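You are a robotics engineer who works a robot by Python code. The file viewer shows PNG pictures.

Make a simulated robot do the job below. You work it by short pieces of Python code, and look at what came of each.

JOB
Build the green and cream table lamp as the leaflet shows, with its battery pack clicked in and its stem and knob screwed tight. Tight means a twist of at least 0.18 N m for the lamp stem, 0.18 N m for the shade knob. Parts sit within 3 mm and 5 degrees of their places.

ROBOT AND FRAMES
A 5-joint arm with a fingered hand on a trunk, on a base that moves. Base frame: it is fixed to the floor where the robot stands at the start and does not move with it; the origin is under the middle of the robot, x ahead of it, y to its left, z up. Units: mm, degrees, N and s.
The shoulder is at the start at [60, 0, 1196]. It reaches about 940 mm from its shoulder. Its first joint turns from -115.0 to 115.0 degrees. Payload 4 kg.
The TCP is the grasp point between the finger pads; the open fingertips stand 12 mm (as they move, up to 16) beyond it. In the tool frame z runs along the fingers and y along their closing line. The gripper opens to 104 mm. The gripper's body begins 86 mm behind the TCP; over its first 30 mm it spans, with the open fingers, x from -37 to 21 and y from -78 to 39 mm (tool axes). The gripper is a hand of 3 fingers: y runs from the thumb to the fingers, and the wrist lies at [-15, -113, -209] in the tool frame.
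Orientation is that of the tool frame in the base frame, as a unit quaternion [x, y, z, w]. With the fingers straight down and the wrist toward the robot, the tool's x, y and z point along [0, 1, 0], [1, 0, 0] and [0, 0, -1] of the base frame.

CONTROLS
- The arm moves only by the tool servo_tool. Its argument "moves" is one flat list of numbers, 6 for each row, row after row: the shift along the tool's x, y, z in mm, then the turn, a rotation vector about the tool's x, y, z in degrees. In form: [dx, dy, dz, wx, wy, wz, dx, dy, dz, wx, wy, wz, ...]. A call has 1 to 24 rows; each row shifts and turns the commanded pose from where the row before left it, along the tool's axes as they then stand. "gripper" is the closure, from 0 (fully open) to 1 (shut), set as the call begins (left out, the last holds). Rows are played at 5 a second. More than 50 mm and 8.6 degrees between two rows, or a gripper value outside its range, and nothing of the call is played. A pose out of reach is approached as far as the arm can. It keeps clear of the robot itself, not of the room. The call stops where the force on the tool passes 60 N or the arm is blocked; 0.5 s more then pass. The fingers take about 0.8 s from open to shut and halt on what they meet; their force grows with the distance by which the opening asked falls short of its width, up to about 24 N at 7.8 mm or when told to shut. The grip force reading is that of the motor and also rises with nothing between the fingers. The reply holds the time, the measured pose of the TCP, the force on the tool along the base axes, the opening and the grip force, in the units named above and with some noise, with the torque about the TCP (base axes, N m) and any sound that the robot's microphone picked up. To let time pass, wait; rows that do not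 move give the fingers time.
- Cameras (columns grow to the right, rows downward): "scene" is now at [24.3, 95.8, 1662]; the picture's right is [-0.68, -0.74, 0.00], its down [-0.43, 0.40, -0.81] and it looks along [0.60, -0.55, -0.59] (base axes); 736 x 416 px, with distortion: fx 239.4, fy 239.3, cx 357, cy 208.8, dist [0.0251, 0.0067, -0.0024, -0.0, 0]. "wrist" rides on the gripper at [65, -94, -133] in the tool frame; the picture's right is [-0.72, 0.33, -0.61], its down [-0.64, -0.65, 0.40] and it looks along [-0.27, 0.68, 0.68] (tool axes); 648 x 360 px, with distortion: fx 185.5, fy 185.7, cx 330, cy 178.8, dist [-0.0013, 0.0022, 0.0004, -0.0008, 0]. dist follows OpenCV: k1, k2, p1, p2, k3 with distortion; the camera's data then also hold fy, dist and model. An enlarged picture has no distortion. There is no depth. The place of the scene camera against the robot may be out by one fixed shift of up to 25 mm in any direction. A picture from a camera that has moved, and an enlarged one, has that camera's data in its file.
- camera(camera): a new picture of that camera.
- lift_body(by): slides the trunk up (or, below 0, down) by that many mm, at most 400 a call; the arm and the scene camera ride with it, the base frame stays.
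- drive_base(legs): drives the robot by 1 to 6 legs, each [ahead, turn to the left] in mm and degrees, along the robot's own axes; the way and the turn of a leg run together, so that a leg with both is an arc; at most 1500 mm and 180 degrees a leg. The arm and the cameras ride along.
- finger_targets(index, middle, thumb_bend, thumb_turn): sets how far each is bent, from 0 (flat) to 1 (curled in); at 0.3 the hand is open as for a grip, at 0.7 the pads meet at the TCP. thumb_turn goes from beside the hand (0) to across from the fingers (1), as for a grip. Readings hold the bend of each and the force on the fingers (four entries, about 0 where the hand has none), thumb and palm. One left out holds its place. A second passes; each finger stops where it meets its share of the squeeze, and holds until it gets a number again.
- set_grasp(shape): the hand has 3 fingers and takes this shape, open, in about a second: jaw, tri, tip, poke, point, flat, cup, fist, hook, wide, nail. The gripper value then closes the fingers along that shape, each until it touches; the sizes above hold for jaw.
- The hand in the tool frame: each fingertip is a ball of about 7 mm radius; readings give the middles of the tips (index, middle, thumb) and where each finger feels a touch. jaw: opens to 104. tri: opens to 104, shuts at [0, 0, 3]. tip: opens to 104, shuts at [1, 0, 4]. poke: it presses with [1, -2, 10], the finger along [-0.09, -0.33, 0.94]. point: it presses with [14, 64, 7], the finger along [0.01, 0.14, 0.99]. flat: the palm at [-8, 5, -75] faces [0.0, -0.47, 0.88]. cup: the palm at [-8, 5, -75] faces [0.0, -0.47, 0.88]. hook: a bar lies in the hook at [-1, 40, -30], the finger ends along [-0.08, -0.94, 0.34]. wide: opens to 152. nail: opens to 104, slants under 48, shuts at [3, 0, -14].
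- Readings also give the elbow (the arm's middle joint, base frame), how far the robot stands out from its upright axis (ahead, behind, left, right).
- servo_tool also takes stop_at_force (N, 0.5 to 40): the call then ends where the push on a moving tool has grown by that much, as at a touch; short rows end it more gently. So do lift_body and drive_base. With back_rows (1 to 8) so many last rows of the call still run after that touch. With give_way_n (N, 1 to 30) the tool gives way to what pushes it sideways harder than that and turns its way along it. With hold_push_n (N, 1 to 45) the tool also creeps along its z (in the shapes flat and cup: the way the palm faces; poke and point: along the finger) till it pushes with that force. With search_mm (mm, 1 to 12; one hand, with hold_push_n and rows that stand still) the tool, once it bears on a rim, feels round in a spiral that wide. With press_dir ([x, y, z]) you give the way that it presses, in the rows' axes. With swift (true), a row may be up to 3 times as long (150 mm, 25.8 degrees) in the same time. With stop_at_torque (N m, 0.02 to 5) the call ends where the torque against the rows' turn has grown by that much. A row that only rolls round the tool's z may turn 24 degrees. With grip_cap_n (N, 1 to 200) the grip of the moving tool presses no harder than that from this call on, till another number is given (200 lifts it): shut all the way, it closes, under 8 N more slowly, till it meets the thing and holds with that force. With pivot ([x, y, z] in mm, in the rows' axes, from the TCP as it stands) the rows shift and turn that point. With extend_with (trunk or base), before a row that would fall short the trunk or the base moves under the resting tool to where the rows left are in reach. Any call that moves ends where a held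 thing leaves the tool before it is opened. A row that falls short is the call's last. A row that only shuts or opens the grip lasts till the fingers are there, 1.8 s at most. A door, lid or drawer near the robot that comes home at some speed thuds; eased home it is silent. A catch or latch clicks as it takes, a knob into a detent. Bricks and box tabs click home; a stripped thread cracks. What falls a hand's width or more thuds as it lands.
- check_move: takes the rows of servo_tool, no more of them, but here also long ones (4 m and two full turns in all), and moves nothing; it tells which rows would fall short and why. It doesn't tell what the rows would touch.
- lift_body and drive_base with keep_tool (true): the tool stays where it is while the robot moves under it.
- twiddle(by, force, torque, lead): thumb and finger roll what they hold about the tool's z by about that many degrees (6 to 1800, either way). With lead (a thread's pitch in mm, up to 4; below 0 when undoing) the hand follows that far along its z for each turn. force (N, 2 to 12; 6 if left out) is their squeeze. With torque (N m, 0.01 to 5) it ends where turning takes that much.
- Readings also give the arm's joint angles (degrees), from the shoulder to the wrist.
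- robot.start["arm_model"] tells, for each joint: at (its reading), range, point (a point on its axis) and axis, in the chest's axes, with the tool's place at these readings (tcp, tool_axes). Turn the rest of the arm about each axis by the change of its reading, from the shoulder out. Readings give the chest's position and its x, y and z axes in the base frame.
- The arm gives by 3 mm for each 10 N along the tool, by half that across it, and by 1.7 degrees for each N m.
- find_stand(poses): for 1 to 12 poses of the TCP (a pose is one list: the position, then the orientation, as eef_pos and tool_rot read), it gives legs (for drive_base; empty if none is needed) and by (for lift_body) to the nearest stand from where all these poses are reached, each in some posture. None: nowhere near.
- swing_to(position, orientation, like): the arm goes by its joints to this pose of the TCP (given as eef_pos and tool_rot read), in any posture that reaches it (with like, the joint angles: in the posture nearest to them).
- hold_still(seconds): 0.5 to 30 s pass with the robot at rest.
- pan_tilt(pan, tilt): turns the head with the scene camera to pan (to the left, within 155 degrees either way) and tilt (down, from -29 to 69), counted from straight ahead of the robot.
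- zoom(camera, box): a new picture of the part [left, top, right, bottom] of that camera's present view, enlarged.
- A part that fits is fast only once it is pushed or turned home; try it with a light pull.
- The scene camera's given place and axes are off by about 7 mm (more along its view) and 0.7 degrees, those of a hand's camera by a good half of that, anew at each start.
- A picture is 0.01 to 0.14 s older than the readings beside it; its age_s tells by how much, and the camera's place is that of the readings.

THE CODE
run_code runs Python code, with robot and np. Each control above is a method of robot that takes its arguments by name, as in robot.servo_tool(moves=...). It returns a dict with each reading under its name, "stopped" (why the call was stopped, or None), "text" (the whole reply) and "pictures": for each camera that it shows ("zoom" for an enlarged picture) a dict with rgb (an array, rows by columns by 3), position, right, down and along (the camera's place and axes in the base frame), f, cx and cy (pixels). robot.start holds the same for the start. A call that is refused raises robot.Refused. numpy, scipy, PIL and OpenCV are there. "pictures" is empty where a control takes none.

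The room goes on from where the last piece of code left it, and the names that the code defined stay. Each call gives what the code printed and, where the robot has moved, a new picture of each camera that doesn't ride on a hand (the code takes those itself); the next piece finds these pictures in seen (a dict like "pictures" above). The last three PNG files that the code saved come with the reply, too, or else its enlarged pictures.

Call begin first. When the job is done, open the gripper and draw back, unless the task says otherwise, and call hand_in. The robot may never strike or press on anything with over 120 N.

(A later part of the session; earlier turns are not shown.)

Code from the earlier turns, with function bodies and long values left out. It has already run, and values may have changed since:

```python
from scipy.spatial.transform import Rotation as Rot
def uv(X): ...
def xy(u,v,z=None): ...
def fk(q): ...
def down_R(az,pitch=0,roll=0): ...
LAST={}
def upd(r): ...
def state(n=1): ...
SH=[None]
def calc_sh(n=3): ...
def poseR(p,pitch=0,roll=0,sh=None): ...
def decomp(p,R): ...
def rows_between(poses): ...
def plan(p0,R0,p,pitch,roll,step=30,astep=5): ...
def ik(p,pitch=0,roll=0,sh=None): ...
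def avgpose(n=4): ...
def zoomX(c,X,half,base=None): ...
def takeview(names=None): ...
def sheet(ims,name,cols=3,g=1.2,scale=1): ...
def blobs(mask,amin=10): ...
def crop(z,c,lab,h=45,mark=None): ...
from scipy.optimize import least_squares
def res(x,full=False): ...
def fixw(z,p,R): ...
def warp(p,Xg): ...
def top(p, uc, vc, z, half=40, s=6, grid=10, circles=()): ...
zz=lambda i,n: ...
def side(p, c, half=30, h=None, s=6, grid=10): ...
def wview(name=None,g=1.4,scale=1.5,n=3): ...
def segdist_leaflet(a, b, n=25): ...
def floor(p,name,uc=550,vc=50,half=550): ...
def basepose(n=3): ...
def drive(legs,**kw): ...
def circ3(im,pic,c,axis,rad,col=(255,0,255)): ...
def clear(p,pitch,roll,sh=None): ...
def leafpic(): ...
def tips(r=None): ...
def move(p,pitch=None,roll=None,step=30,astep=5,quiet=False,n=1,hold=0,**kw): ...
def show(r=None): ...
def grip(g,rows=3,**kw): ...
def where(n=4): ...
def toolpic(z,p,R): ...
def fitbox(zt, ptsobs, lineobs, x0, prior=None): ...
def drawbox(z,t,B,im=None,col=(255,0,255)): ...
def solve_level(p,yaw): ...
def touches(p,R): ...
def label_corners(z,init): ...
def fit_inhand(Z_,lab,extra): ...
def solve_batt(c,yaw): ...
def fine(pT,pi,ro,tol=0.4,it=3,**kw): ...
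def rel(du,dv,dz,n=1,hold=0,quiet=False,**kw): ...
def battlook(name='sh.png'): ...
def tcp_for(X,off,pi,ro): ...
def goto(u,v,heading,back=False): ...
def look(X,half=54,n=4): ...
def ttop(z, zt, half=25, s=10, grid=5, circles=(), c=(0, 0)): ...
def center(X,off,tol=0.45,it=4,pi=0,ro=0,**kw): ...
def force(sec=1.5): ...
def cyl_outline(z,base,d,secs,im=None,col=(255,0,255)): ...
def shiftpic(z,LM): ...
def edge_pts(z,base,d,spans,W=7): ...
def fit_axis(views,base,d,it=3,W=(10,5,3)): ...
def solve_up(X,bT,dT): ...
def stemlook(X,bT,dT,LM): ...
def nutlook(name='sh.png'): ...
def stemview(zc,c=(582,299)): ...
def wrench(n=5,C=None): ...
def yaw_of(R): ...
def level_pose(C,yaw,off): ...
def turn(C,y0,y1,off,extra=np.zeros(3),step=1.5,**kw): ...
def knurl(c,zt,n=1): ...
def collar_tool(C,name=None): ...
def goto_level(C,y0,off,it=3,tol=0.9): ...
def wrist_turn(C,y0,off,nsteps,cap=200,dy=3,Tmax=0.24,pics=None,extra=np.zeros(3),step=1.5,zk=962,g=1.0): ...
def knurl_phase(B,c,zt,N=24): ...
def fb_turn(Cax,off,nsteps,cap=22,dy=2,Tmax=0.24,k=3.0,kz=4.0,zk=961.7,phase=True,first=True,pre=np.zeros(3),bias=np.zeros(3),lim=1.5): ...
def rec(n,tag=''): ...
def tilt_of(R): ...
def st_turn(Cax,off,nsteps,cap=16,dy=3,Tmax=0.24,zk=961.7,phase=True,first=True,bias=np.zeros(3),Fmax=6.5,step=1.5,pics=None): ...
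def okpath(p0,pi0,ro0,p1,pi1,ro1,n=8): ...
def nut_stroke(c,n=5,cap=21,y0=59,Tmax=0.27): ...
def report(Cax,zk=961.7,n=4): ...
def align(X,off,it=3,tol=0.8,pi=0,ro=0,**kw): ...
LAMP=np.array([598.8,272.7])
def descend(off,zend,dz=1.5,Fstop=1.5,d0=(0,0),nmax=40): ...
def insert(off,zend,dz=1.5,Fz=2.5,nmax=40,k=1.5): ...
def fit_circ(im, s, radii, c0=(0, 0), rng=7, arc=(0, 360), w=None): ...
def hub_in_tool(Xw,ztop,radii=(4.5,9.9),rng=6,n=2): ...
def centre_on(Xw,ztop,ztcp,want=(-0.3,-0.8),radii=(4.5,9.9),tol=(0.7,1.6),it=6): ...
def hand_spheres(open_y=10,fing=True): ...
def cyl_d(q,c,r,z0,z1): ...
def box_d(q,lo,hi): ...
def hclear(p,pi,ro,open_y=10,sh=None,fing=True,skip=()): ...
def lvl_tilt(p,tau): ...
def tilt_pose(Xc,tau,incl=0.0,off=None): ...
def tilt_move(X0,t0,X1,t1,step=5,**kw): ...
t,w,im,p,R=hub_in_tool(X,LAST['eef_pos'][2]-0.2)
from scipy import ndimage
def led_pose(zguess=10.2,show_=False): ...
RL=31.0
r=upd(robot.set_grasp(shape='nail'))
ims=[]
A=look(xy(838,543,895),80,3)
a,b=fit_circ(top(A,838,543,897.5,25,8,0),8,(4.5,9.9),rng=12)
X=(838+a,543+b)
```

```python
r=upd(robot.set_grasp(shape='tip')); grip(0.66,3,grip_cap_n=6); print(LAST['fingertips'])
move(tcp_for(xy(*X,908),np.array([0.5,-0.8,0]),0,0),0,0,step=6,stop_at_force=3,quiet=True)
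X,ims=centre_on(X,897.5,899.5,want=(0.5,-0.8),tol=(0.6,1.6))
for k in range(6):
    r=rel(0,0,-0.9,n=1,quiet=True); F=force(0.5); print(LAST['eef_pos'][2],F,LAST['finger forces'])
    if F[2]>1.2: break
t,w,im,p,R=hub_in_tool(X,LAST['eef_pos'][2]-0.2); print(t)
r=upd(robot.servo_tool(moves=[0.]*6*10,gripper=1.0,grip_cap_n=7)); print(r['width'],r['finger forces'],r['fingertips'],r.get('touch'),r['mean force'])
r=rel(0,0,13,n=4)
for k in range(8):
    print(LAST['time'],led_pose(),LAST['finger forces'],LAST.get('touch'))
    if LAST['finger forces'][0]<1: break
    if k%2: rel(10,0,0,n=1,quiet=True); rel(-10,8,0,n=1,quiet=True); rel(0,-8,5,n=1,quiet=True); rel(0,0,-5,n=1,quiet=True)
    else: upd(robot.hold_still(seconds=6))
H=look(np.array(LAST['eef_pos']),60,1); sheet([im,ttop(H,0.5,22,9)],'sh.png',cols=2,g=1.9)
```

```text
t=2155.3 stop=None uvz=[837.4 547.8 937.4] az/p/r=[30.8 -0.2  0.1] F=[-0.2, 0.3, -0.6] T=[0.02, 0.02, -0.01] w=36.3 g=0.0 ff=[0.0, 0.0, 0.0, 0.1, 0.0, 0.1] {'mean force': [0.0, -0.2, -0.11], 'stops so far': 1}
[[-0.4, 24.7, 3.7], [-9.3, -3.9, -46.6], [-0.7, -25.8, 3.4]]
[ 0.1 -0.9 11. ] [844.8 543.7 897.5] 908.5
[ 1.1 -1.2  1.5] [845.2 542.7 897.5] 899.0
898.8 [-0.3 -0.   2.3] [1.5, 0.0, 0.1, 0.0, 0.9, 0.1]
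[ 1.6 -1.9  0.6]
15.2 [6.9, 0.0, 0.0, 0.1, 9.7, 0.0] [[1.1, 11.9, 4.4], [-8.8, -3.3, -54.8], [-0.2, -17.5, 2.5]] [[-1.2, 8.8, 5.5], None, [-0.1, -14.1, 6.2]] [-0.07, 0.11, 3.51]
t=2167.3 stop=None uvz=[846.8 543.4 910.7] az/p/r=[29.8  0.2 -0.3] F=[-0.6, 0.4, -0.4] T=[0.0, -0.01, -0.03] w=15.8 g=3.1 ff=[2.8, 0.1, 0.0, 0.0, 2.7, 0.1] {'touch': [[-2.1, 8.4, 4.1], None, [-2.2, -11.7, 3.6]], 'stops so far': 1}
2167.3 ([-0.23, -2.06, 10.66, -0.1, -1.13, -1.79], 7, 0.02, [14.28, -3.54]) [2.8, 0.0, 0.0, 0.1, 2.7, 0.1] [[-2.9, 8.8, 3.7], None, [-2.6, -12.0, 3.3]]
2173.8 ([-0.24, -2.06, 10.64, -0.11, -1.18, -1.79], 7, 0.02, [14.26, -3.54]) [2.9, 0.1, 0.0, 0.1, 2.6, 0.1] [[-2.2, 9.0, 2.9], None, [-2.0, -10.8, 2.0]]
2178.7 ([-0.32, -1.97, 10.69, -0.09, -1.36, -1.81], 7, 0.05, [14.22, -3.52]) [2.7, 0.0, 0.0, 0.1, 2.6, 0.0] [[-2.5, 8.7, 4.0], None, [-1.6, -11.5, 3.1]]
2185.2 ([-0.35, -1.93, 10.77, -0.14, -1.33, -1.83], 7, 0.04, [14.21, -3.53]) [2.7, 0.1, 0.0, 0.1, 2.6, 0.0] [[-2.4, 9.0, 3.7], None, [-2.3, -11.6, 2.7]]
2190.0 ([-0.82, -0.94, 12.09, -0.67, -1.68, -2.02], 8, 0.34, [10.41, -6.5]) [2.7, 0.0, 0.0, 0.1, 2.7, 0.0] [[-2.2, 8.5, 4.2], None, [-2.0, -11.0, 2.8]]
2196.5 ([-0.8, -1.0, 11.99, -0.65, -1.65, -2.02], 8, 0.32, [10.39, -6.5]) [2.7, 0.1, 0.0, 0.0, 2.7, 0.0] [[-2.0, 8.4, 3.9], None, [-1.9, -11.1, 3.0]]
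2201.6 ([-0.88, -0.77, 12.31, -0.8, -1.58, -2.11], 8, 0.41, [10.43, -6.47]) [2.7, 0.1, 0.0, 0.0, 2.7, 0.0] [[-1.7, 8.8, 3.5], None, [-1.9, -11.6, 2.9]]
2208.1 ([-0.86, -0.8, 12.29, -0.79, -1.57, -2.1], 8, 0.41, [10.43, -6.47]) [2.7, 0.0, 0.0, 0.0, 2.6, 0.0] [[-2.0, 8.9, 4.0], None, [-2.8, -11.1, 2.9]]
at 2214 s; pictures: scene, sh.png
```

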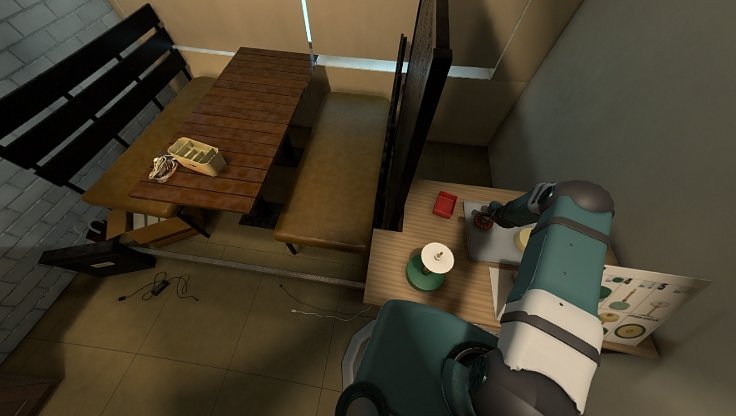

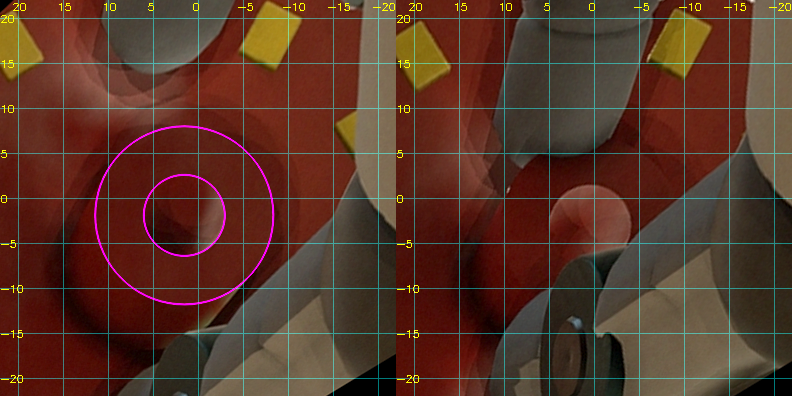

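```python
r=move(xy(846,543,925),0,0,step=5,quiet=True)
drive([[-110,0]]); print(LAST['finger forces'])
r=upd(robot.lift_body(by=58)); print(basepose(),uv(SH[0]),uv(np.array(LAST['eef_pos'])),LAST['finger forces'])
p,R=state(1); print(led_pose())
for s in np.linspace(0,1,4): print(hclear(p+(xy(745,390,1150)-p)*s,0,0))
r=move(xy(745,390,1150),0,0,step=12); assert not r['stopped']
r=move(xy(640,290,1150),0,0,step=10); assert not r['stopped']
B=look(xy(*LAMP,1120),54,2); p,R=B['pR']; print(led_pose(),LAST['finger forces'])
sheet([B,top(B,*LAMP,1124.5,15,12,5),top(B,*LAMP,1088.6,20,9,5)],'sh.png',cols=3,g=1.2)
```

```text
drive None 1.8s [ 560.8 -200.2 1408.7] 74.3 sh [ 577.  -142.4 1408.7] {'touch': [[-1.9, 8.5, 3.6], None, [-2.2, -10.6, 2.4]], 'stops so far': 1}
[2.6, 0.0, 0.1, 0.0, 2.5, 0.1]
(array([ 562.2, -200.5, 1463.4]), np.float64(74.29006236638175)) [ 578.5 -142.7 1463.4] [815.5 436.5 981.8] [2.6, 0.1, 0.1, 0.1, 2.6, 0.0]
([-0.29, -2.07, 10.43, -0.18, -1.28, -1.95], 7, 0.03, [14.14, -3.48])
{'cover': 176, 'stem': 111, 'white': 79, 'bin': 108, 'shade': 133, 'part': 186, 'knob': 229, 'floor': 162, 'q': [77.0, 80.0, -14.0], 'ok': np.True_}
{'cover': 183, 'stem': 95, 'white': 88, 'bin': 139, 'shade': 180, 'part': 173, 'knob': 279, 'floor': 218, 'q': [67.0, 92.0, -16.0], 'ok': np.True_}
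{'cover': 200, 'stem': 110, 'white': 126, 'bin': 186, 'shade': 235, 'part': 163, 'knob': 331, 'floor': 274, 'q': [56.0, 102.0, -16.0], 'ok': np.True_}
{'cover': 233, 'stem': 145, 'white': 132, 'bin': 240, 'shade': 293, 'part': 158, 'knob': 387, 'floor': 330, 'q': [46.0, 111.0, -14.0], 'ok': np.True_}
t=2226.3 stop=None uvz=[ 746.4  391.5 1150.1] az/p/r=[34.5 -0.1 -0.2] F=[-0.3, 0.0, -0.5] T=[-0.03, 0.02, -0.01] w=15.9 g=3.3 ff=[2.5, 0.1, 0.0, 0.0, 2.4, 0.1] {'touch': [[-2.3, 7.3, 3.4], None, [-2.4, -10.7, 3.5]], 'stops so far': 1}
t=2230.1 stop=None uvz=[ 639.7  289.6 1150. ] az/p/r=[43.5  0.1  0.1] F=[0.3, -0.3, -0.3] T=[0.0, 0.0, -0.01] w=16.1 g=3.3 ff=[2.4, 0.0, 0.0, 0.1, 2.4, 0.1] {'touch': [[-2.6, 8.4, 4.5], None, [-1.9, -11.7, 3.5]], 'stops so far': 1}
([-0.51, -1.74, 10.97, -0.6, -0.45, -1.99], 7, 0.05, [14.07, -3.35]) [2.3, 0.0, 0.0, 0.0, 2.4, 0.0]
at 2232 s; pictures: scene, sh.png
```

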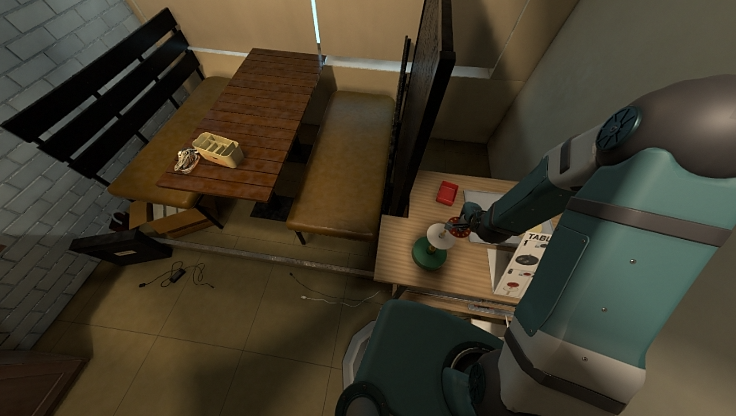

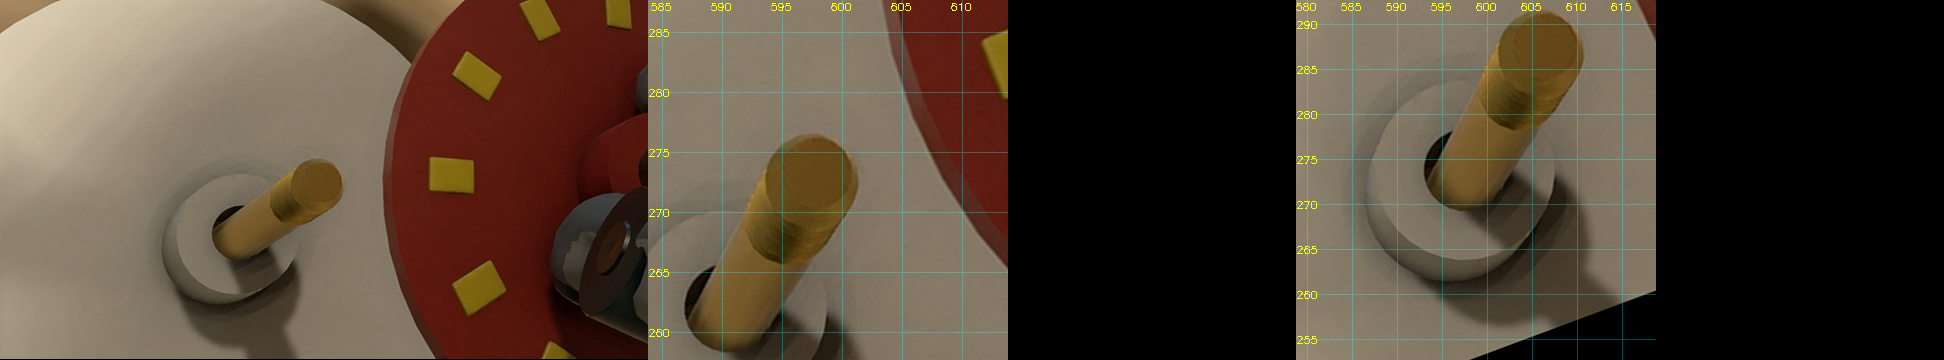

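```python
LAMP=np.array([597.6,272.9]); offd=np.array([-0.4,-1.9,14.7])
move(tcp_for(xy(*LAMP,1133),offd,0,0),0,0,step=6,stop_at_force=2)
align(xy(*LAMP,1127.5),offd,tol=0.6,it=3)
def white_rel():
    p,R=state(2); A=fixw(zoomX('wrist',xy(*LAMP,1085),90),p,R); a,b=fit_circ(top(A,*LAMP,1079.6,60,4,0),4,(50.3,),rng=4,arc=(130,300)); return LAMP+[a,b],uv(p+R@offd)
print(white_rel())
for k in range(8):
    r=rel(0,0,-1.0,n=1,quiet=True); F=force(0.5); p=np.array(LAST['eef_pos']); R=Rot.from_quat(LAST['tool_rot']).as_matrix(); q=uv(p+R@offd); lp=led_pose()
    print(q,F,LAST['finger forces'],lp)
    if F[2]>0.7 or lp is None or max(abs(lp[0][3]),abs(lp[0][4]))>3.5 or q[2]<1119: break
```

```text
t=2234.4 stop=None uvz=[ 596.   274.1 1147.6] az/p/r=[49.2  0.2  0.3] F=[0.1, 0.1, 0.2] T=[0.06, -0.01, 0.0] w=16.1 g=2.6 ff=[2.4, 0.0, 0.1, 0.0, 2.5, 0.0] {'touch': [[-1.8, 7.4, 4.0], None, [-2.0, -11.3, 3.4]], 'stops so far': 1}
at [ 597.5  272.9 1128.1] [49.   0.2  0.1]
(array([596.1, 272.1]), array([ 597.5,  272.9, 1128.1]))
[ 598.5  274.3 1125.4] [ 0.4 -0.3 -0.5] [2.4, 0.0, 0.1, 0.0, 2.4, 0.0] ([-0.48, -1.91, 10.72, -0.53, -0.48, -1.94], 7, 0.05, [14.02, -3.35])
[ 597.4  273.8 1125.6] [-0.2  0.3  0.1] [2.4, 0.0, 0.0, 0.0, 2.5, 0.0] ([-1.02, -0.76, 12.29, -1.22, -0.87, -2.19], 8, 0.37, [10.27, -6.37])
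[ 598.2  273.2 1125.2] [ 0.2 -0.3 -0.1] [2.3, 0.0, 0.0, 0.0, 2.4, 0.1] ([-0.83, -1.3, 11.57, -0.76, -1.1, -2.1], 8, 0.23, [10.19, -6.49])
[ 598.2  273.2 1125.2] [ 0.1 -0.2 -0.1] [2.4, 0.1, 0.0, 0.0, 2.4, 0.1] ([-0.52, -1.96, 10.7, -0.44, -0.71, -2.01], 7, 0.04, [13.98, -3.45])
[ 597.9  272.2 1123.1] [-0.1 -0.2 -0.1] [2.4, 0.0, 0.0, 0.0, 2.3, 0.0] ([-0.85, -1.26, 11.62, -0.82, -0.96, -2.18], 8, 0.23, [10.17, -6.48])
[ 597.4  272.4 1122.2] [ 0.3 -0.1 -0.4] [2.5, 0.0, 0.0, 0.0, 2.5, 0.0] ([-1.05, -0.93, 12.09, -0.96, -1.25, -2.18], 8, 0.32, [10.17, -6.46])
[ 597.7  273.2 1120.3] [-0.4 -0.4 -0. ] [2.3, 0.1, 0.0, 0.0, 2.5, 0.0] ([-0.44, -2.11, 10.68, -0.12, -0.04, -2.06], 7, 0.04, [14.02, -3.52])
[ 597.2  272.4 1119.5] [-0.1  0.3 -0.4] [2.2, 0.1, 0.0, 0.0, 2.3, 0.0] ([-0.58, -2.01, 10.7, -0.25, -0.41, -2.03], 7, 0.05, [13.91, -3.46])
at 2260 s; pictures: scene, 3608_zoom.png, 3614_zoom.png, 3620_zoom.png
```

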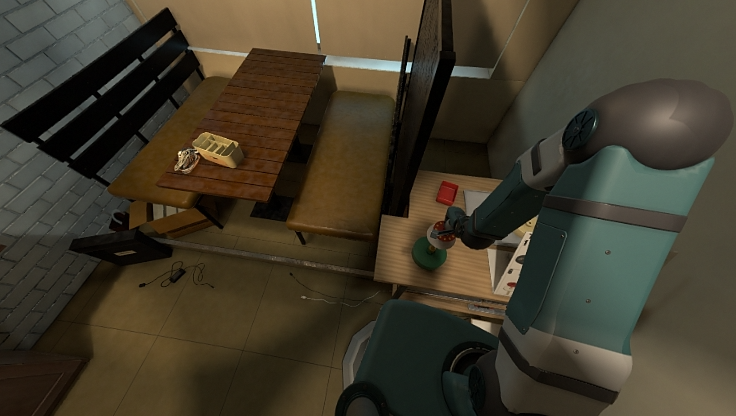

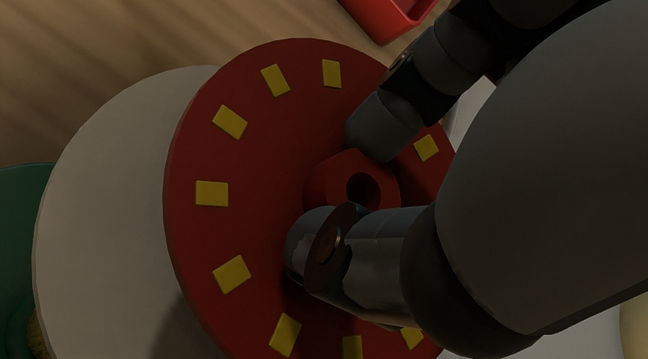

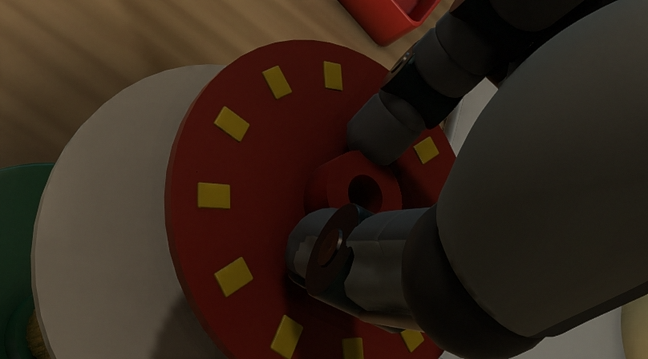

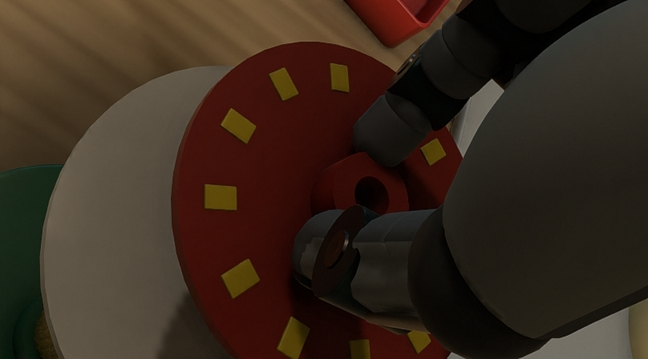

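```python
insert(offd,1094,dz=3.5,Fz=2.0)
for k in range(8):
    r=rel(0,0,-1.2,n=1,quiet=True); F=force(0.5); p=np.array(LAST['eef_pos']); R=Rot.from_quat(LAST['tool_rot']).as_matrix(); q=uv(p+R@offd); print(q,F,LAST['finger forces'])
    if F[2]>1.0: break
H=look(p,70,1)
grip(0.6,4)
p,R=state(1)
r=move(p+[0,0,55],0,0,step=10,stop_at_force=3); assert not r['stopped']
A=look(xy(*LAMP,1100),80,3); p,R=A['pR']
S=zoomX('scene',xy(*LAMP,1080),35)
sheet([H,A,top(A,*LAMP,1092.6,60,3.3,10,circles=[(*LAMP,40)]),top(A,*LAMP,1102.6,20,9,5),S],'sh.png',cols=3,g=1.4,scale=0.85)
```

```text
[ 598.   272.5 1116.1] [-0.4 -0.3 -0.5] [2.3, 0.1, 0.0, 0.1, 2.4, 0.0] None 
[ 597.4  273.4 1113.6] [ 0.1 -0.1 -0.4] [2.1, 0.0, 0.0, 0.0, 2.4, 0.0] None 
[ 598.1  273.2 1109.1] [ 0.  -0.1  0.1] [2.2, 0.1, 0.1, 0.0, 2.4, 0.0] None 
[ 597.7  273.1 1107. ] [ 0.2 -0.2  0.4] [2.1, 0.1, 0.0, 0.0, 2.4, 0.0] None 
[ 596.9  275.  1103.3] [-0.1 -0.2 -0.1] [2.0, 0.0, 0.0, 0.1, 2.3, 0.1] None 
[ 597.3  273.9 1098.3] [-0.2 -0.2 -0.1] [1.9, 0.1, 0.1, 0.1, 2.3, 0.0] None 
[ 598.2  274.1 1095.7] [-0.2 -0.4  0.4] [2.0, 0.0, 0.1, 0.1, 2.6, 0.0] None 
[ 596.8  273.1 1092.3] [-0.5 -0.1 -0.1] [2.1, 0.1, 0.0, 0.1, 2.2, 0.1] None 
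[ 598.4  274.9 1089.7] [ 0.1 -0.3 -0.7] [2.0, 0.1, 0.0, 0.0, 2.2, 0.0]
[ 597.5  273.3 1089.8] [ 0.  -0.3 -0.1] [2.1, 0.0, 0.0, 0.1, 2.1, 0.1]
[ 598.1  272.8 1088.7] [-0.4 -0.5  0. ] [2.0, 0.1, 0.0, 0.1, 2.7, 0.0]
[ 598.   272.7 1088.3] [ 0.1 -0.8  1.9] [3.9, 0.1, 0.0, 0.0, 3.6, 0.0]
t=2281.4 stop=None uvz=[ 596.9  275.2 1101.8] az/p/r=[49.   0.3  0.1] F=[0.1, -0.7, 0.9] T=[0.03, -0.01, -0.03] w=35.6 g=2.3 ff=[0.3, 0.0, 0.1, 0.0, 0.6, 0.0] {'mean force': [-0.11, -0.1, 1.76], 'touch': [None, None, [5.6, -22.9, 10.9]], 'stops so far': 1}
t=2285.2 stop=None uvz=[ 597.4  274.5 1157.6] az/p/r=[48.9  0.3  0.1] F=[1.0, -1.6, -0.7] T=[0.03, 0.02, -0.04] w=43.1 g=0.0 ff=[0.0, 0.0, 0.0, 0.0, 0.1, 0.0] {'stops so far': 1}
at 2287 s; pictures: scene, sh.png
```

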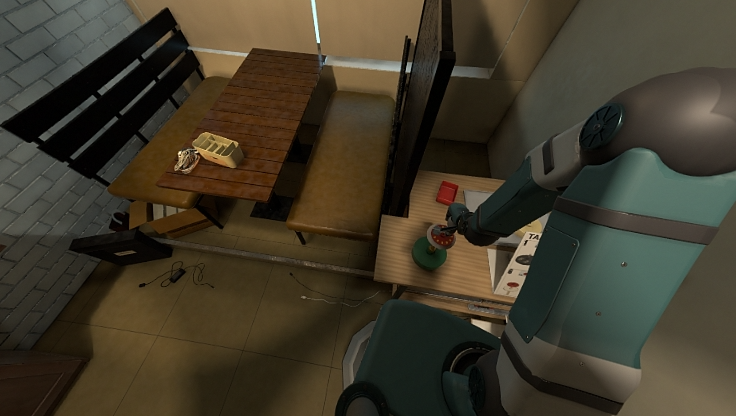

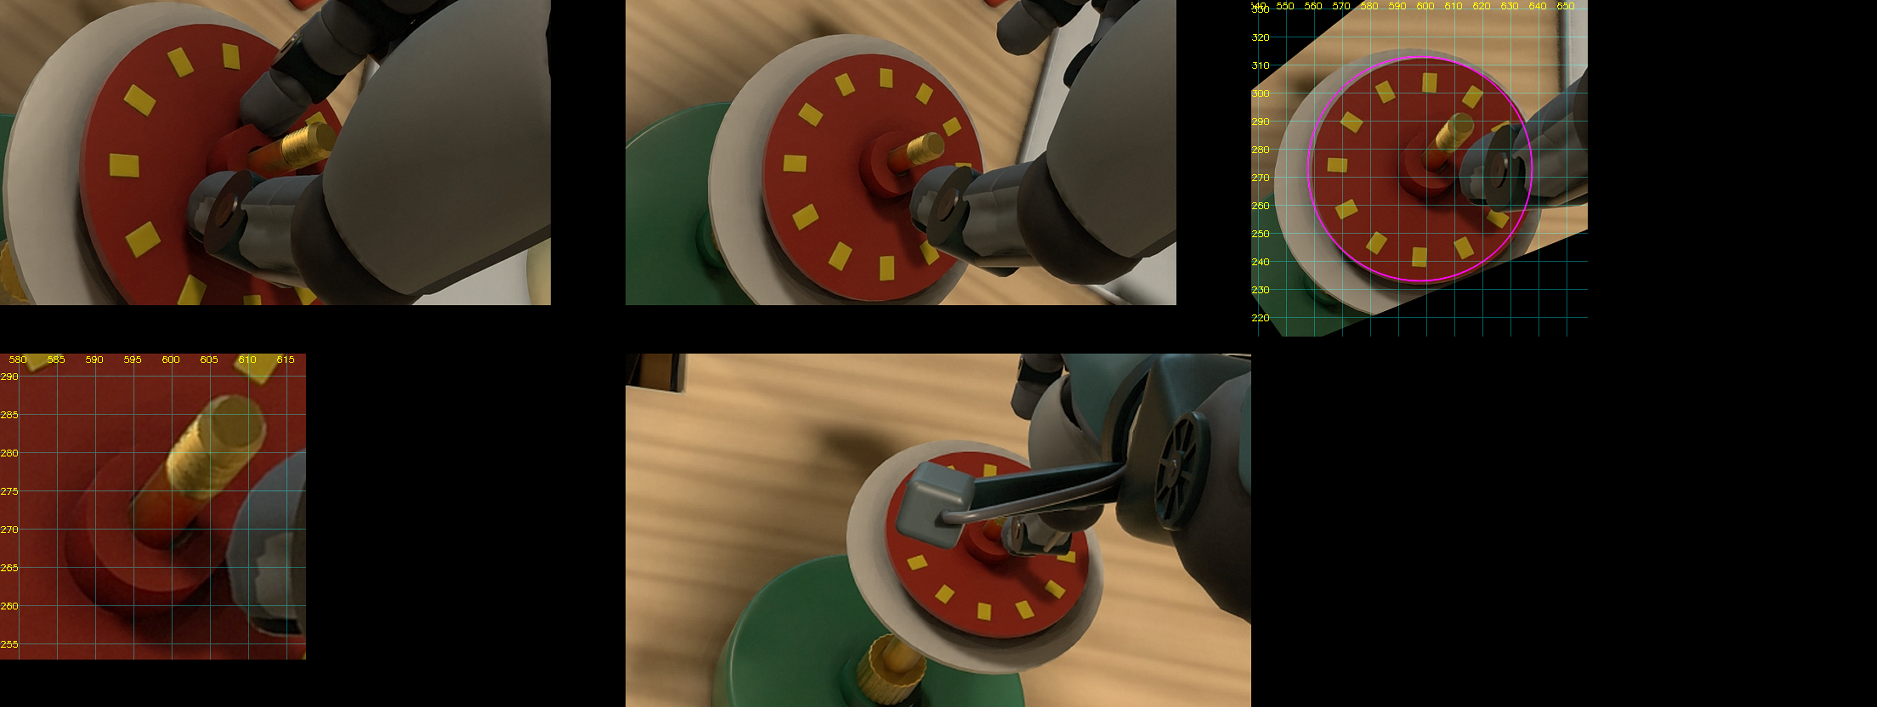

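```python
r=move(xy(652,270,1185),0,0,step=20); assert not r['stopped']
r=upd(robot.set_grasp(shape='wide'))
for g_ in (0.27,0.1): grip(g_,3,grip_cap_n=8); print(g_,LAST['width'],LAST['fingertips'])
drive([[120,0]]); drive([[100,0]])
path=[xy(900,560,1140),xy(1000,500,1060),xy(1018,475,985)]
for q in path: print(clear(q,0,0))
for q in path:
    r=move(q,0,0,step=20); assert not r['stopped']
A=look(xy(1020,474,920),110,3); p,R=A['pR']; a,b=fit_circ(top(A,1020,474,933,25,8,0),8,(4.5,14.9),rng=12); X=(1020+a,474+b); print(X)
sheet([A,top(A,*X,933,25,7,5,circles=[(*X,4.5),(*X,15)]),top(A,*X,923,75,2.6,10,circles=[(*X,54)]),top(A,*X,885,75,2.6,10,circles=[(*X,58)])],'sh.png',cols=2,g=1.3,scale=1.2)
```

```text
t=2288.9 stop=None uvz=[ 653.3  270.3 1184. ] az/p/r=[41.2 -0.6 -0.3] F=[0.0, 0.9, -0.2] T=[-0.01, -0.02, 0.02] w=43.1 g=0.1 ff=[0.0, 0.0, 0.0, 0.0, 0.1, 0.0] {'stops so far': 1}
t=2291.9 stop=None uvz=[ 653.3  270.3 1184. ] az/p/r=[41.2 -0.6 -0.3] F=[0.2, 0.1, -0.2] T=[0.0, 0.02, -0.01] w=109.2 g=0.0 ff=[0.1, 0.0, 0.0, 0.1, 0.1, 0.1] {'mean force': [0.02, -0.02, 0.05], 'stops so far': 1}
0.27 109.2 [[6.0, 62.2, 0.8], [-11.7, 63.0, 1.6], [-0.2, -62.7, 0.1]]
t=2293.0 stop=None uvz=[ 653.3  270.3 1184. ] az/p/r=[41.2 -0.6 -0.3] F=[0.3, -1.3, -0.3] T=[0.0, 0.02, -0.01] w=136.9 g=0.0 ff=[0.0, 0.0, 0.0, 0.0, 0.0, 0.0] {'mean force': [-0.14, -0.26, 0.16], 'stops so far': 1}
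0.1 136.9 [[6.7, 74.8, -8.4], [-10.4, 75.4, -7.0], [-0.1, -75.5, -7.3]]
drive None 1.8s [ 593.7  -85.7 1465. ] 74.3 sh [ 609.9  -28.  1465. ] {'stops so far': 1}
drive None 1.5s [ 620.8   10.8 1464.1] 74.3 sh [ 637.1   68.6 1464.1] {'stops so far': 1}
188.03520403538838
103.08308451699969
47.603052309971034
t=2303.1 stop=None uvz=[ 901.   560.1 1140.6] az/p/r=[23.7  0.   0.1] F=[-0.1, -0.2, 0.0] T=[0.0, 0.0, 0.0] w=136.9 g=0.2 ff=[0.0, 0.0, 0.0, 0.0, 0.0, 0.0] {'stops so far': 1}
t=2305.7 stop=None uvz=[1000.5  502.5 1060.2] az/p/r=[12.  -0.1 -0.3] F=[0.1, -0.1, 0.4] T=[0.0, -0.01, -0.01] w=136.9 g=0.0 ff=[0.0, 0.1, 0.1, 0.0, 0.1, 0.1] {'stops so far': 1}
t=2307.7 stop=None uvz=[1018.   475.5  986.3] az/p/r=[8.8 0.  0.4] F=[0.1, 0.3, 0.3] T=[0.01, 0.0, -0.01] w=136.9 g=0.1 ff=[0.0, 0.0, 0.0, 0.0, 0.0, 0.0] {'stops so far': 1}
(np.float64(1021.25), np.float64(473.25))
at 2309 s; pictures: scene, sh.png
```

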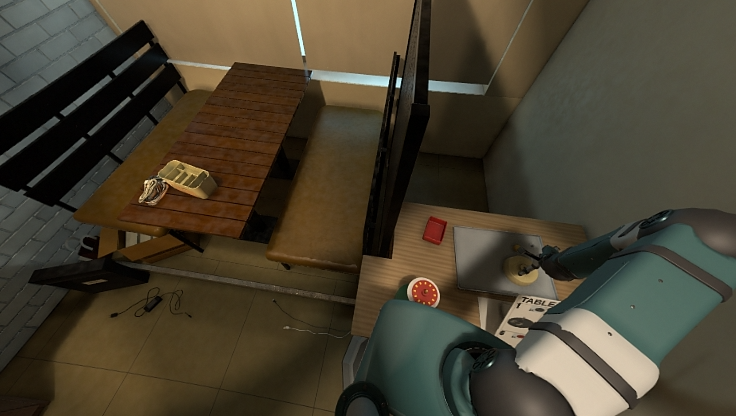

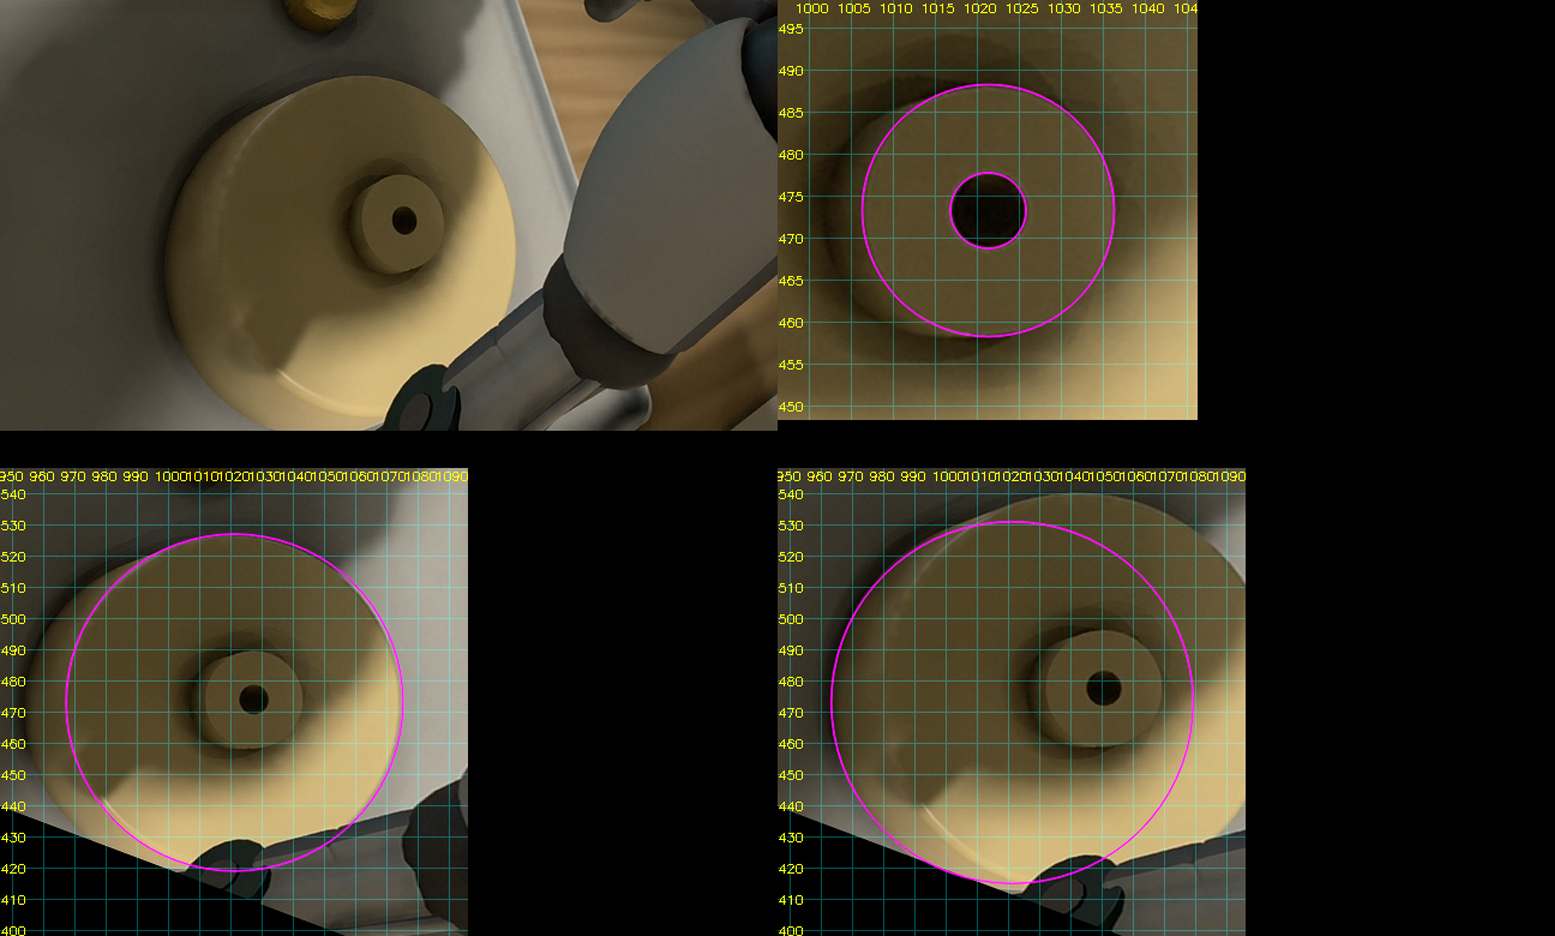

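```python
offs=np.array([-0.3,-0.3,0])
r=move(tcp_for(xy(*X,945),offs,0,0),0,0,step=10,stop_at_force=3); assert not r['stopped']
r=move(tcp_for(xy(*X,910),offs,0,0),0,0,step=6,stop_at_force=3); assert not r['stopped']
t,w,im,p,R=hub_in_tool(X,933,radii=(4.5,14.9)); print(t,w,uv(p))
r=upd(robot.servo_tool(moves=[0.]*6*10,gripper=1.0,grip_cap_n=10)); print(r['width'],r['finger forces'],r['fingertips'],r.get('touch'),r['mean force'])
r=rel(0,0,12,n=4); print(force(1.5))
def shade_pose(z=-23.0):
    p,R=state(1); A=fixw(zoomX('wrist',p+R@[5,-5,-10],110),p,R); q=toolpic(A,None,None)
    im=ttop(A,z,22,9,grid=100); a,b=fit_circ(im,9,(4.5,14.9),rng=5); return np.array([-a,b,z]),A
for k in range(6):
    print(LAST['time'],shade_pose()[0],LAST['finger forces'],LAST.get('touch'))
    if LAST['finger forces'][4]<1: break
    if k%2: rel(-10,0,0,n=1,quiet=True); rel(10,8,0,n=1,quiet=True); rel(0,-8,5,n=1,quiet=True); rel(0,0,-5,n=1,quiet=True)
    else: upd(robot.hold_still(seconds=6))
t,A=shade_pose(); sheet([A,ttop(A,-23,22,9,circles=[(t[0],t[1],4.5),(t[0],t[1],15)]),ttop(A,25,70,2.8,10,circles=[(t[0],t[1],58)]),ttop(A,-13,70,2.8,10,circles=[(t[0],t[1],53.5)])],'sh.png',cols=2,g=1.4,scale=1.2)
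```

```text
t=2311.8 stop=None uvz=[1022.6  473.3  945.4] az/p/r=[ 8.3 -0.  -0. ] F=[-0.1, 0.5, -0.4] T=[0.03, -0.04, -0.03] w=136.9 g=0.0 ff=[0.0, 0.0, 0.1, 0.1, 0.0, 0.1] {'stops so far': 1}
t=2314.2 stop=None uvz=[1021.4  474.9  908.3] az/p/r=[ 8.6 -0.   0.2] F=[0.1, 0.1, 0.3] T=[0.01, -0.01, 0.0] w=136.9 g=0.1 ff=[0.0, 0.0, 0.1, 0.1, 0.1, 0.0] {'stops so far': 1}
[  0.1  -3.9 -24.8] [1018.8  472.2  933. ] [1021.6  474.9  908.2]
106.5 [8.4, 3.8, 0.0, 0.0, 14.0, 0.1] [[6.2, 58.8, 2.8], [-11.2, 59.0, 4.5], [-0.3, -61.7, 0.2]] [[4.5, 51.1, -5.8], [-10.5, 53.8, 5.6], [0.8, -57.2, -3.5]] [-0.23, -0.17, 1.77]
t=2320.2 stop=None uvz=[1022.6  473.8  922.1] az/p/r=[ 8.3 -0.1  0.1] F=[0.2, 0.0, -1.2] T=[0.04, 0.0, 0.06] w=106.4 g=9.9 ff=[8.7, 4.7, 0.0, 0.0, 13.6, 0.1] {'touch': [[4.3, 52.2, -2.1], [-11.0, 53.5, 5.5], [0.8, -55.1, -0.6]], 'stops so far': 1}
[-0.1 -0.3 -1.1]
2321.7 [ -1.5  -4.8 -23. ] [7.1, 4.5, 0.0, 0.1, 11.9, 0.0] [[4.9, 51.6, -3.2], [-10.7, 54.1, 5.4], [0.5, -57.3, -0.9]]
2328.2 [ -1.2  -5.  -23. ] [7.1, 4.5, 0.1, 0.0, 11.9, 0.1] [[4.2, 52.3, -3.0], [-11.0, 53.7, 5.0], [0.2, -57.2, -1.3]]
2332.9 [  1.2  -4.2 -23. ] [8.0, 4.1, 0.0, 0.1, 12.7, 0.0] [[6.8, 51.2, -0.9], [-10.9, 53.1, 4.4], [0.2, -56.5, -1.5]]
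2339.4 [  4.2  -4.2 -23. ] [4.4, 4.7, 0.0, 0.0, 9.1, 0.0] [[4.4, 50.8, 4.5], [-10.8, 53.0, 4.8], [0.5, -56.6, -0.3]]
2344.3 [  4.2  -4.2 -23. ] [5.0, 5.6, 0.0, 0.0, 10.4, 0.0] [[5.3, 51.3, 4.1], [-10.8, 52.6, 4.9], [0.0, -55.7, -0.9]]
2350.8 [  4.2  -0.5 -23. ] [4.9, 5.6, 0.0, 0.1, 9.8, 0.0] [[4.5, 51.3, 3.8], [-11.3, 52.9, 4.7], [0.2, -55.5, -0.5]]
at 2356 s; pictures: scene, sh.png
```

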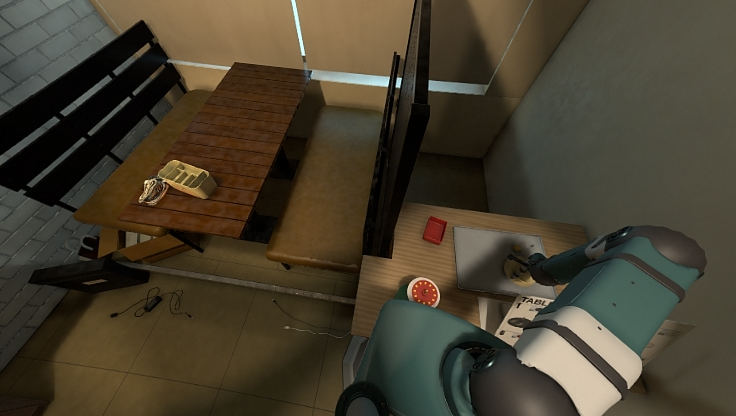

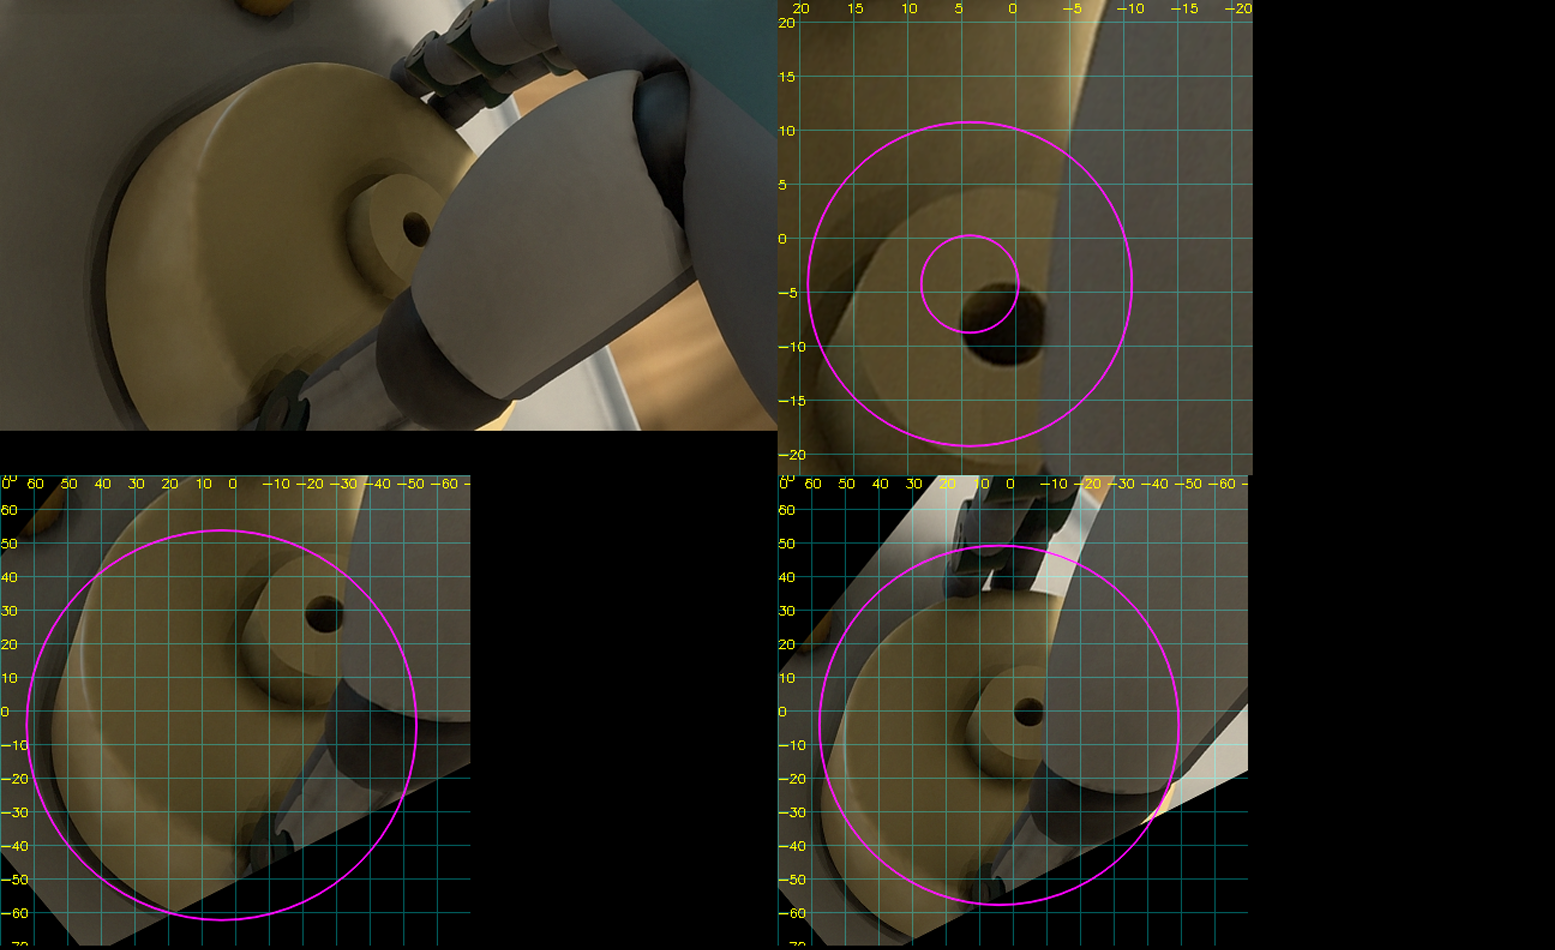

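```python
print(force(1.5))
rel(0,0,-3,n=2,quiet=True); print(force(1))
grip(0.1,5,grip_cap_n=8)
rel(0,0,55,n=5)
r=upd(robot.set_grasp(shape='jaw')); grip(0.55,3)
A=look(xy(*X,920),110,3); p,R=A['pR']; a,b=fit_circ(top(A,*X,933,30,7,0),7,(4.5,14.9),rng=12); X=(X[0]+a,X[1]+b); print(X)
sheet([A,top(A,*X,933,25,7,5,circles=[(*X,4.5),(*X,15)])],'sh.png',cols=2,g=1.3,scale=1.2)
```

```text
[ 0.2 -0.2  2.2]
[-0.3 -0.9  4.9]
t=2362.7 stop=None uvz=[1022.5  474.3  921.4] az/p/r=[ 8.4  0.8 -0.2] F=[-0.1, -0.9, 0.2] T=[0.02, 0.01, -0.03] w=137.9 g=0.0 ff=[0.0, 0.1, 0.0, 0.1, 0.0, 0.0] {'mean force': [0.11, 0.02, 0.06], 'stops so far': 1}
t=2364.6 stop=None uvz=[1020.7  475.6  973.5] az/p/r=[ 8.7  0.1 -0.1] F=[-0.4, 0.5, 0.3] T=[-0.01, 0.02, -0.02] w=137.9 g=0.1 ff=[0.0, 0.1, 0.1, 0.0, 0.0, 0.1] {'stops so far': 1}
t=2367.4 stop=None uvz=[1020.8  475.7  973.5] az/p/r=[ 8.7  0.1 -0.1] F=[0.3, 0.6, -0.7] T=[0.02, -0.01, 0.01] w=46.7 g=0.1 ff=[0.1, 0.1, 0.1, 0.0, 0.1, 0.1] {'mean force': [0.04, 0.18, 0.19], 'stops so far': 1}
(np.float64(1021.25), np.float64(467.5))
at 2369 s; pictures: scene, sh.png
```

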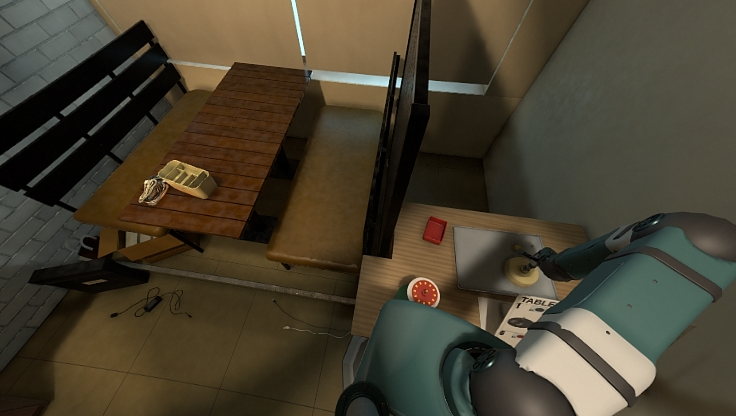

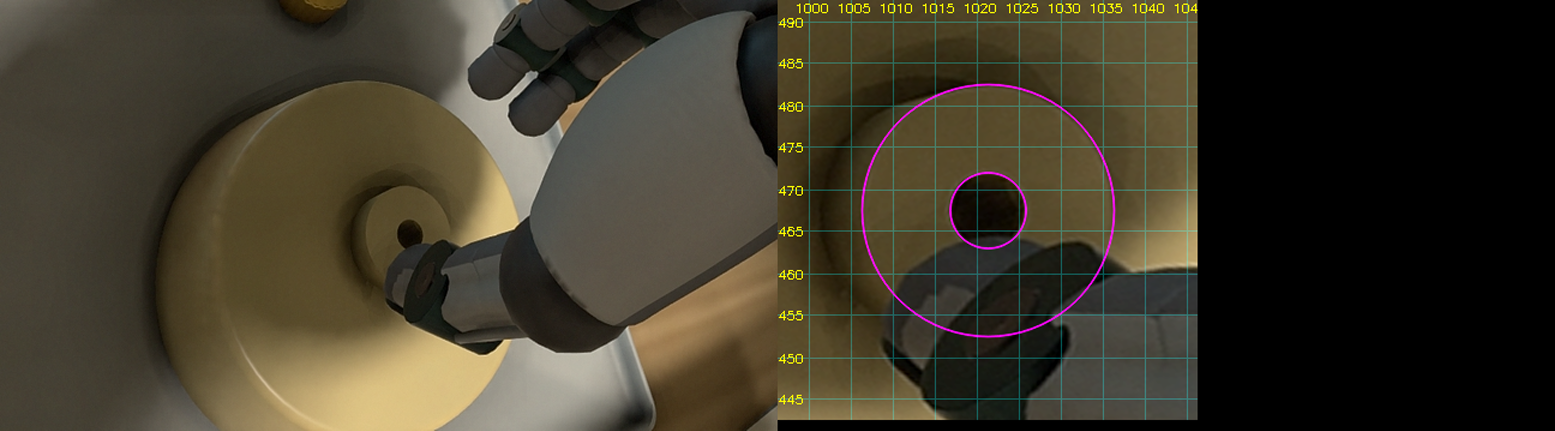

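```python
r=upd(robot.set_grasp(shape='tip')); grip(0.56,3,grip_cap_n=10)
move(tcp_for(xy(*X,944),np.array([1.6,-0.8,0]),0,0),0,0,step=6,stop_at_force=3,quiet=True)
X,ims=centre_on(X,933,936,want=(1.6,-0.8),tol=(0.8,1.8),radii=(4.5,14.9))
for k in range(7):
    r=rel(0,0,-0.9,n=1,quiet=True); F=force(0.5); print(LAST['eef_pos'][2],F,LAST['finger forces'])
    if F[2]>0.6: break
t,w,im,p,R=hub_in_tool(X,LAST['eef_pos'][2]-0.5,radii=(4.5,14.9)); print(t)
r=upd(robot.servo_tool(moves=[0.]*6*10,gripper=1.0,grip_cap_n=10)); print(r['width'],r['finger forces'],r['fingertips'],r.get('touch'),r['mean force'])
r=rel(0,0,12,n=4); print(force(1.5))
def shade_pose(z=0.8):
    p,R=state(1); A=fixw(zoomX('wrist',p+R@[10,-8,8],110),p,R)
    a,b=fit_circ(ttop(A,z,22,9,grid=100),9,(4.5,14.9),rng=6,c0=(-1,-1))
    a2,b2=fit_circ(ttop(A,z+12,70,3,grid=100),3,(53.5,),rng=8,arc=(60,130),c0=(-1,-1))
    return np.array([-a,b,z]),(-a2,b2),A
for k in range(8):
    print(LAST['time'],shade_pose()[:2],LAST['finger forces'],LAST.get('touch'),LAST['mean force'][2])
    if LAST['finger forces'][4]<1: break
    if k%2: rel(-10,0,0,n=1,quiet=True); rel(10,8,0,n=1,quiet=True); rel(0,-8,5,n=1,quiet=True); rel(0,0,-5,n=1,quiet=True)
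    else: upd(robot.hold_still(seconds=6))
t,_,A=shade_pose(); sheet([A,ttop(A,0.8,22,9,circles=[(t[0],t[1],4.5),(t[0],t[1],15)]),ttop(A,48.8,70,2.8,10,circles=[(t[0],t[1],58)]),ttop(A,10.8,70,2.8,10,circles=[(t[0],t[1],53.5)])],'sh.png',cols=2,g=1.4,scale=1.2)
```

```text
t=2371.7 stop=None uvz=[1020.7  475.8  973.5] az/p/r=[ 8.7  0.1 -0.1] F=[-0.1, 0.9, 0.7] T=[-0.03, 0.01, 0.01] w=45.5 g=0.0 ff=[0.1, 0.1, 0.0, 0.1, 0.0, 0.0] {'mean force': [0.05, -0.08, -0.07], 'stops so far': 1}
[ 2.7 -1.3 10.9] [1021.4  467.7  933. ] 944.0
[ 2.1 -1.1  1.4] [1020.4  466.3  933. ] 934.4
[ 1.6 -0.7  3.9] [1020.4  466.3  933. ] 936.9
935.7 [ 0.2 -0.4 -0.1] [0.0, 0.0, 0.0, 0.0, 0.1, 0.1]
935.5 [0.4 0.1 0.4] [0.0, 0.0, 0.0, 0.1, 0.0, 0.0]
935.5 [-0.1 -0.   0.1] [0.0, 0.0, 0.0, 0.0, 0.0, 0.0]
934.1 [-0.1 -0.2 -0.1] [0.1, 0.0, 0.0, 0.1, 0.0, 0.1]
933.3 [-0.1  0.3 -0.2] [0.0, 0.0, 0.0, 0.1, 0.0, 0.0]
931.6 [-0.5 -0.1 -0.2] [0.0, 0.0, 0.1, 0.0, 0.0, 0.0]
931.2 [-0.8  0.   1.5] [2.0, 0.0, 0.0, 0.0, 0.1, 0.0]
[-0.2  1.6  0.5]
24.3 [7.9, 0.0, 0.1, 0.0, 5.4, 0.1] [[-0.5, 17.3, 4.1], [-9.0, -2.4, -56.7], [0.7, -19.7, 3.3]] [[-1.7, 14.3, 5.8], None, [-1.9, -14.7, 2.8]] [0.41, 0.13, 2.23]
t=2395.4 stop=stopped in row 4: the held thing left the tool; the commanded pose is now the measured one uvz=[1023.9  466.4  939.7] az/p/r=[ 7.7 -0.  -0.1] F=[0.3, 0.2, 1.0] T=[-0.01, -0.01, 0.0] w=10.8 g=0.1 ff=[1.4, 0.1, 0.0, 0.0, 0.0, 0.1] {'touch': [[-1.9, 11.7, 12.1], None, None], 'stops so far': 1, 'stopped in row 4': 'the held thing left the tool; the commanded pose is now the measured one'}
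[ 0.1 -0.   1.1]
2396.9 (array([-4.2, -4.2,  0.8]), (np.float64(-4.0), np.float64(-8.0))) [0.0, 0.0, 0.1, 0.0, 0.0, 0.0] None 0.68
at 2398 s; pictures: scene, sh.png
```

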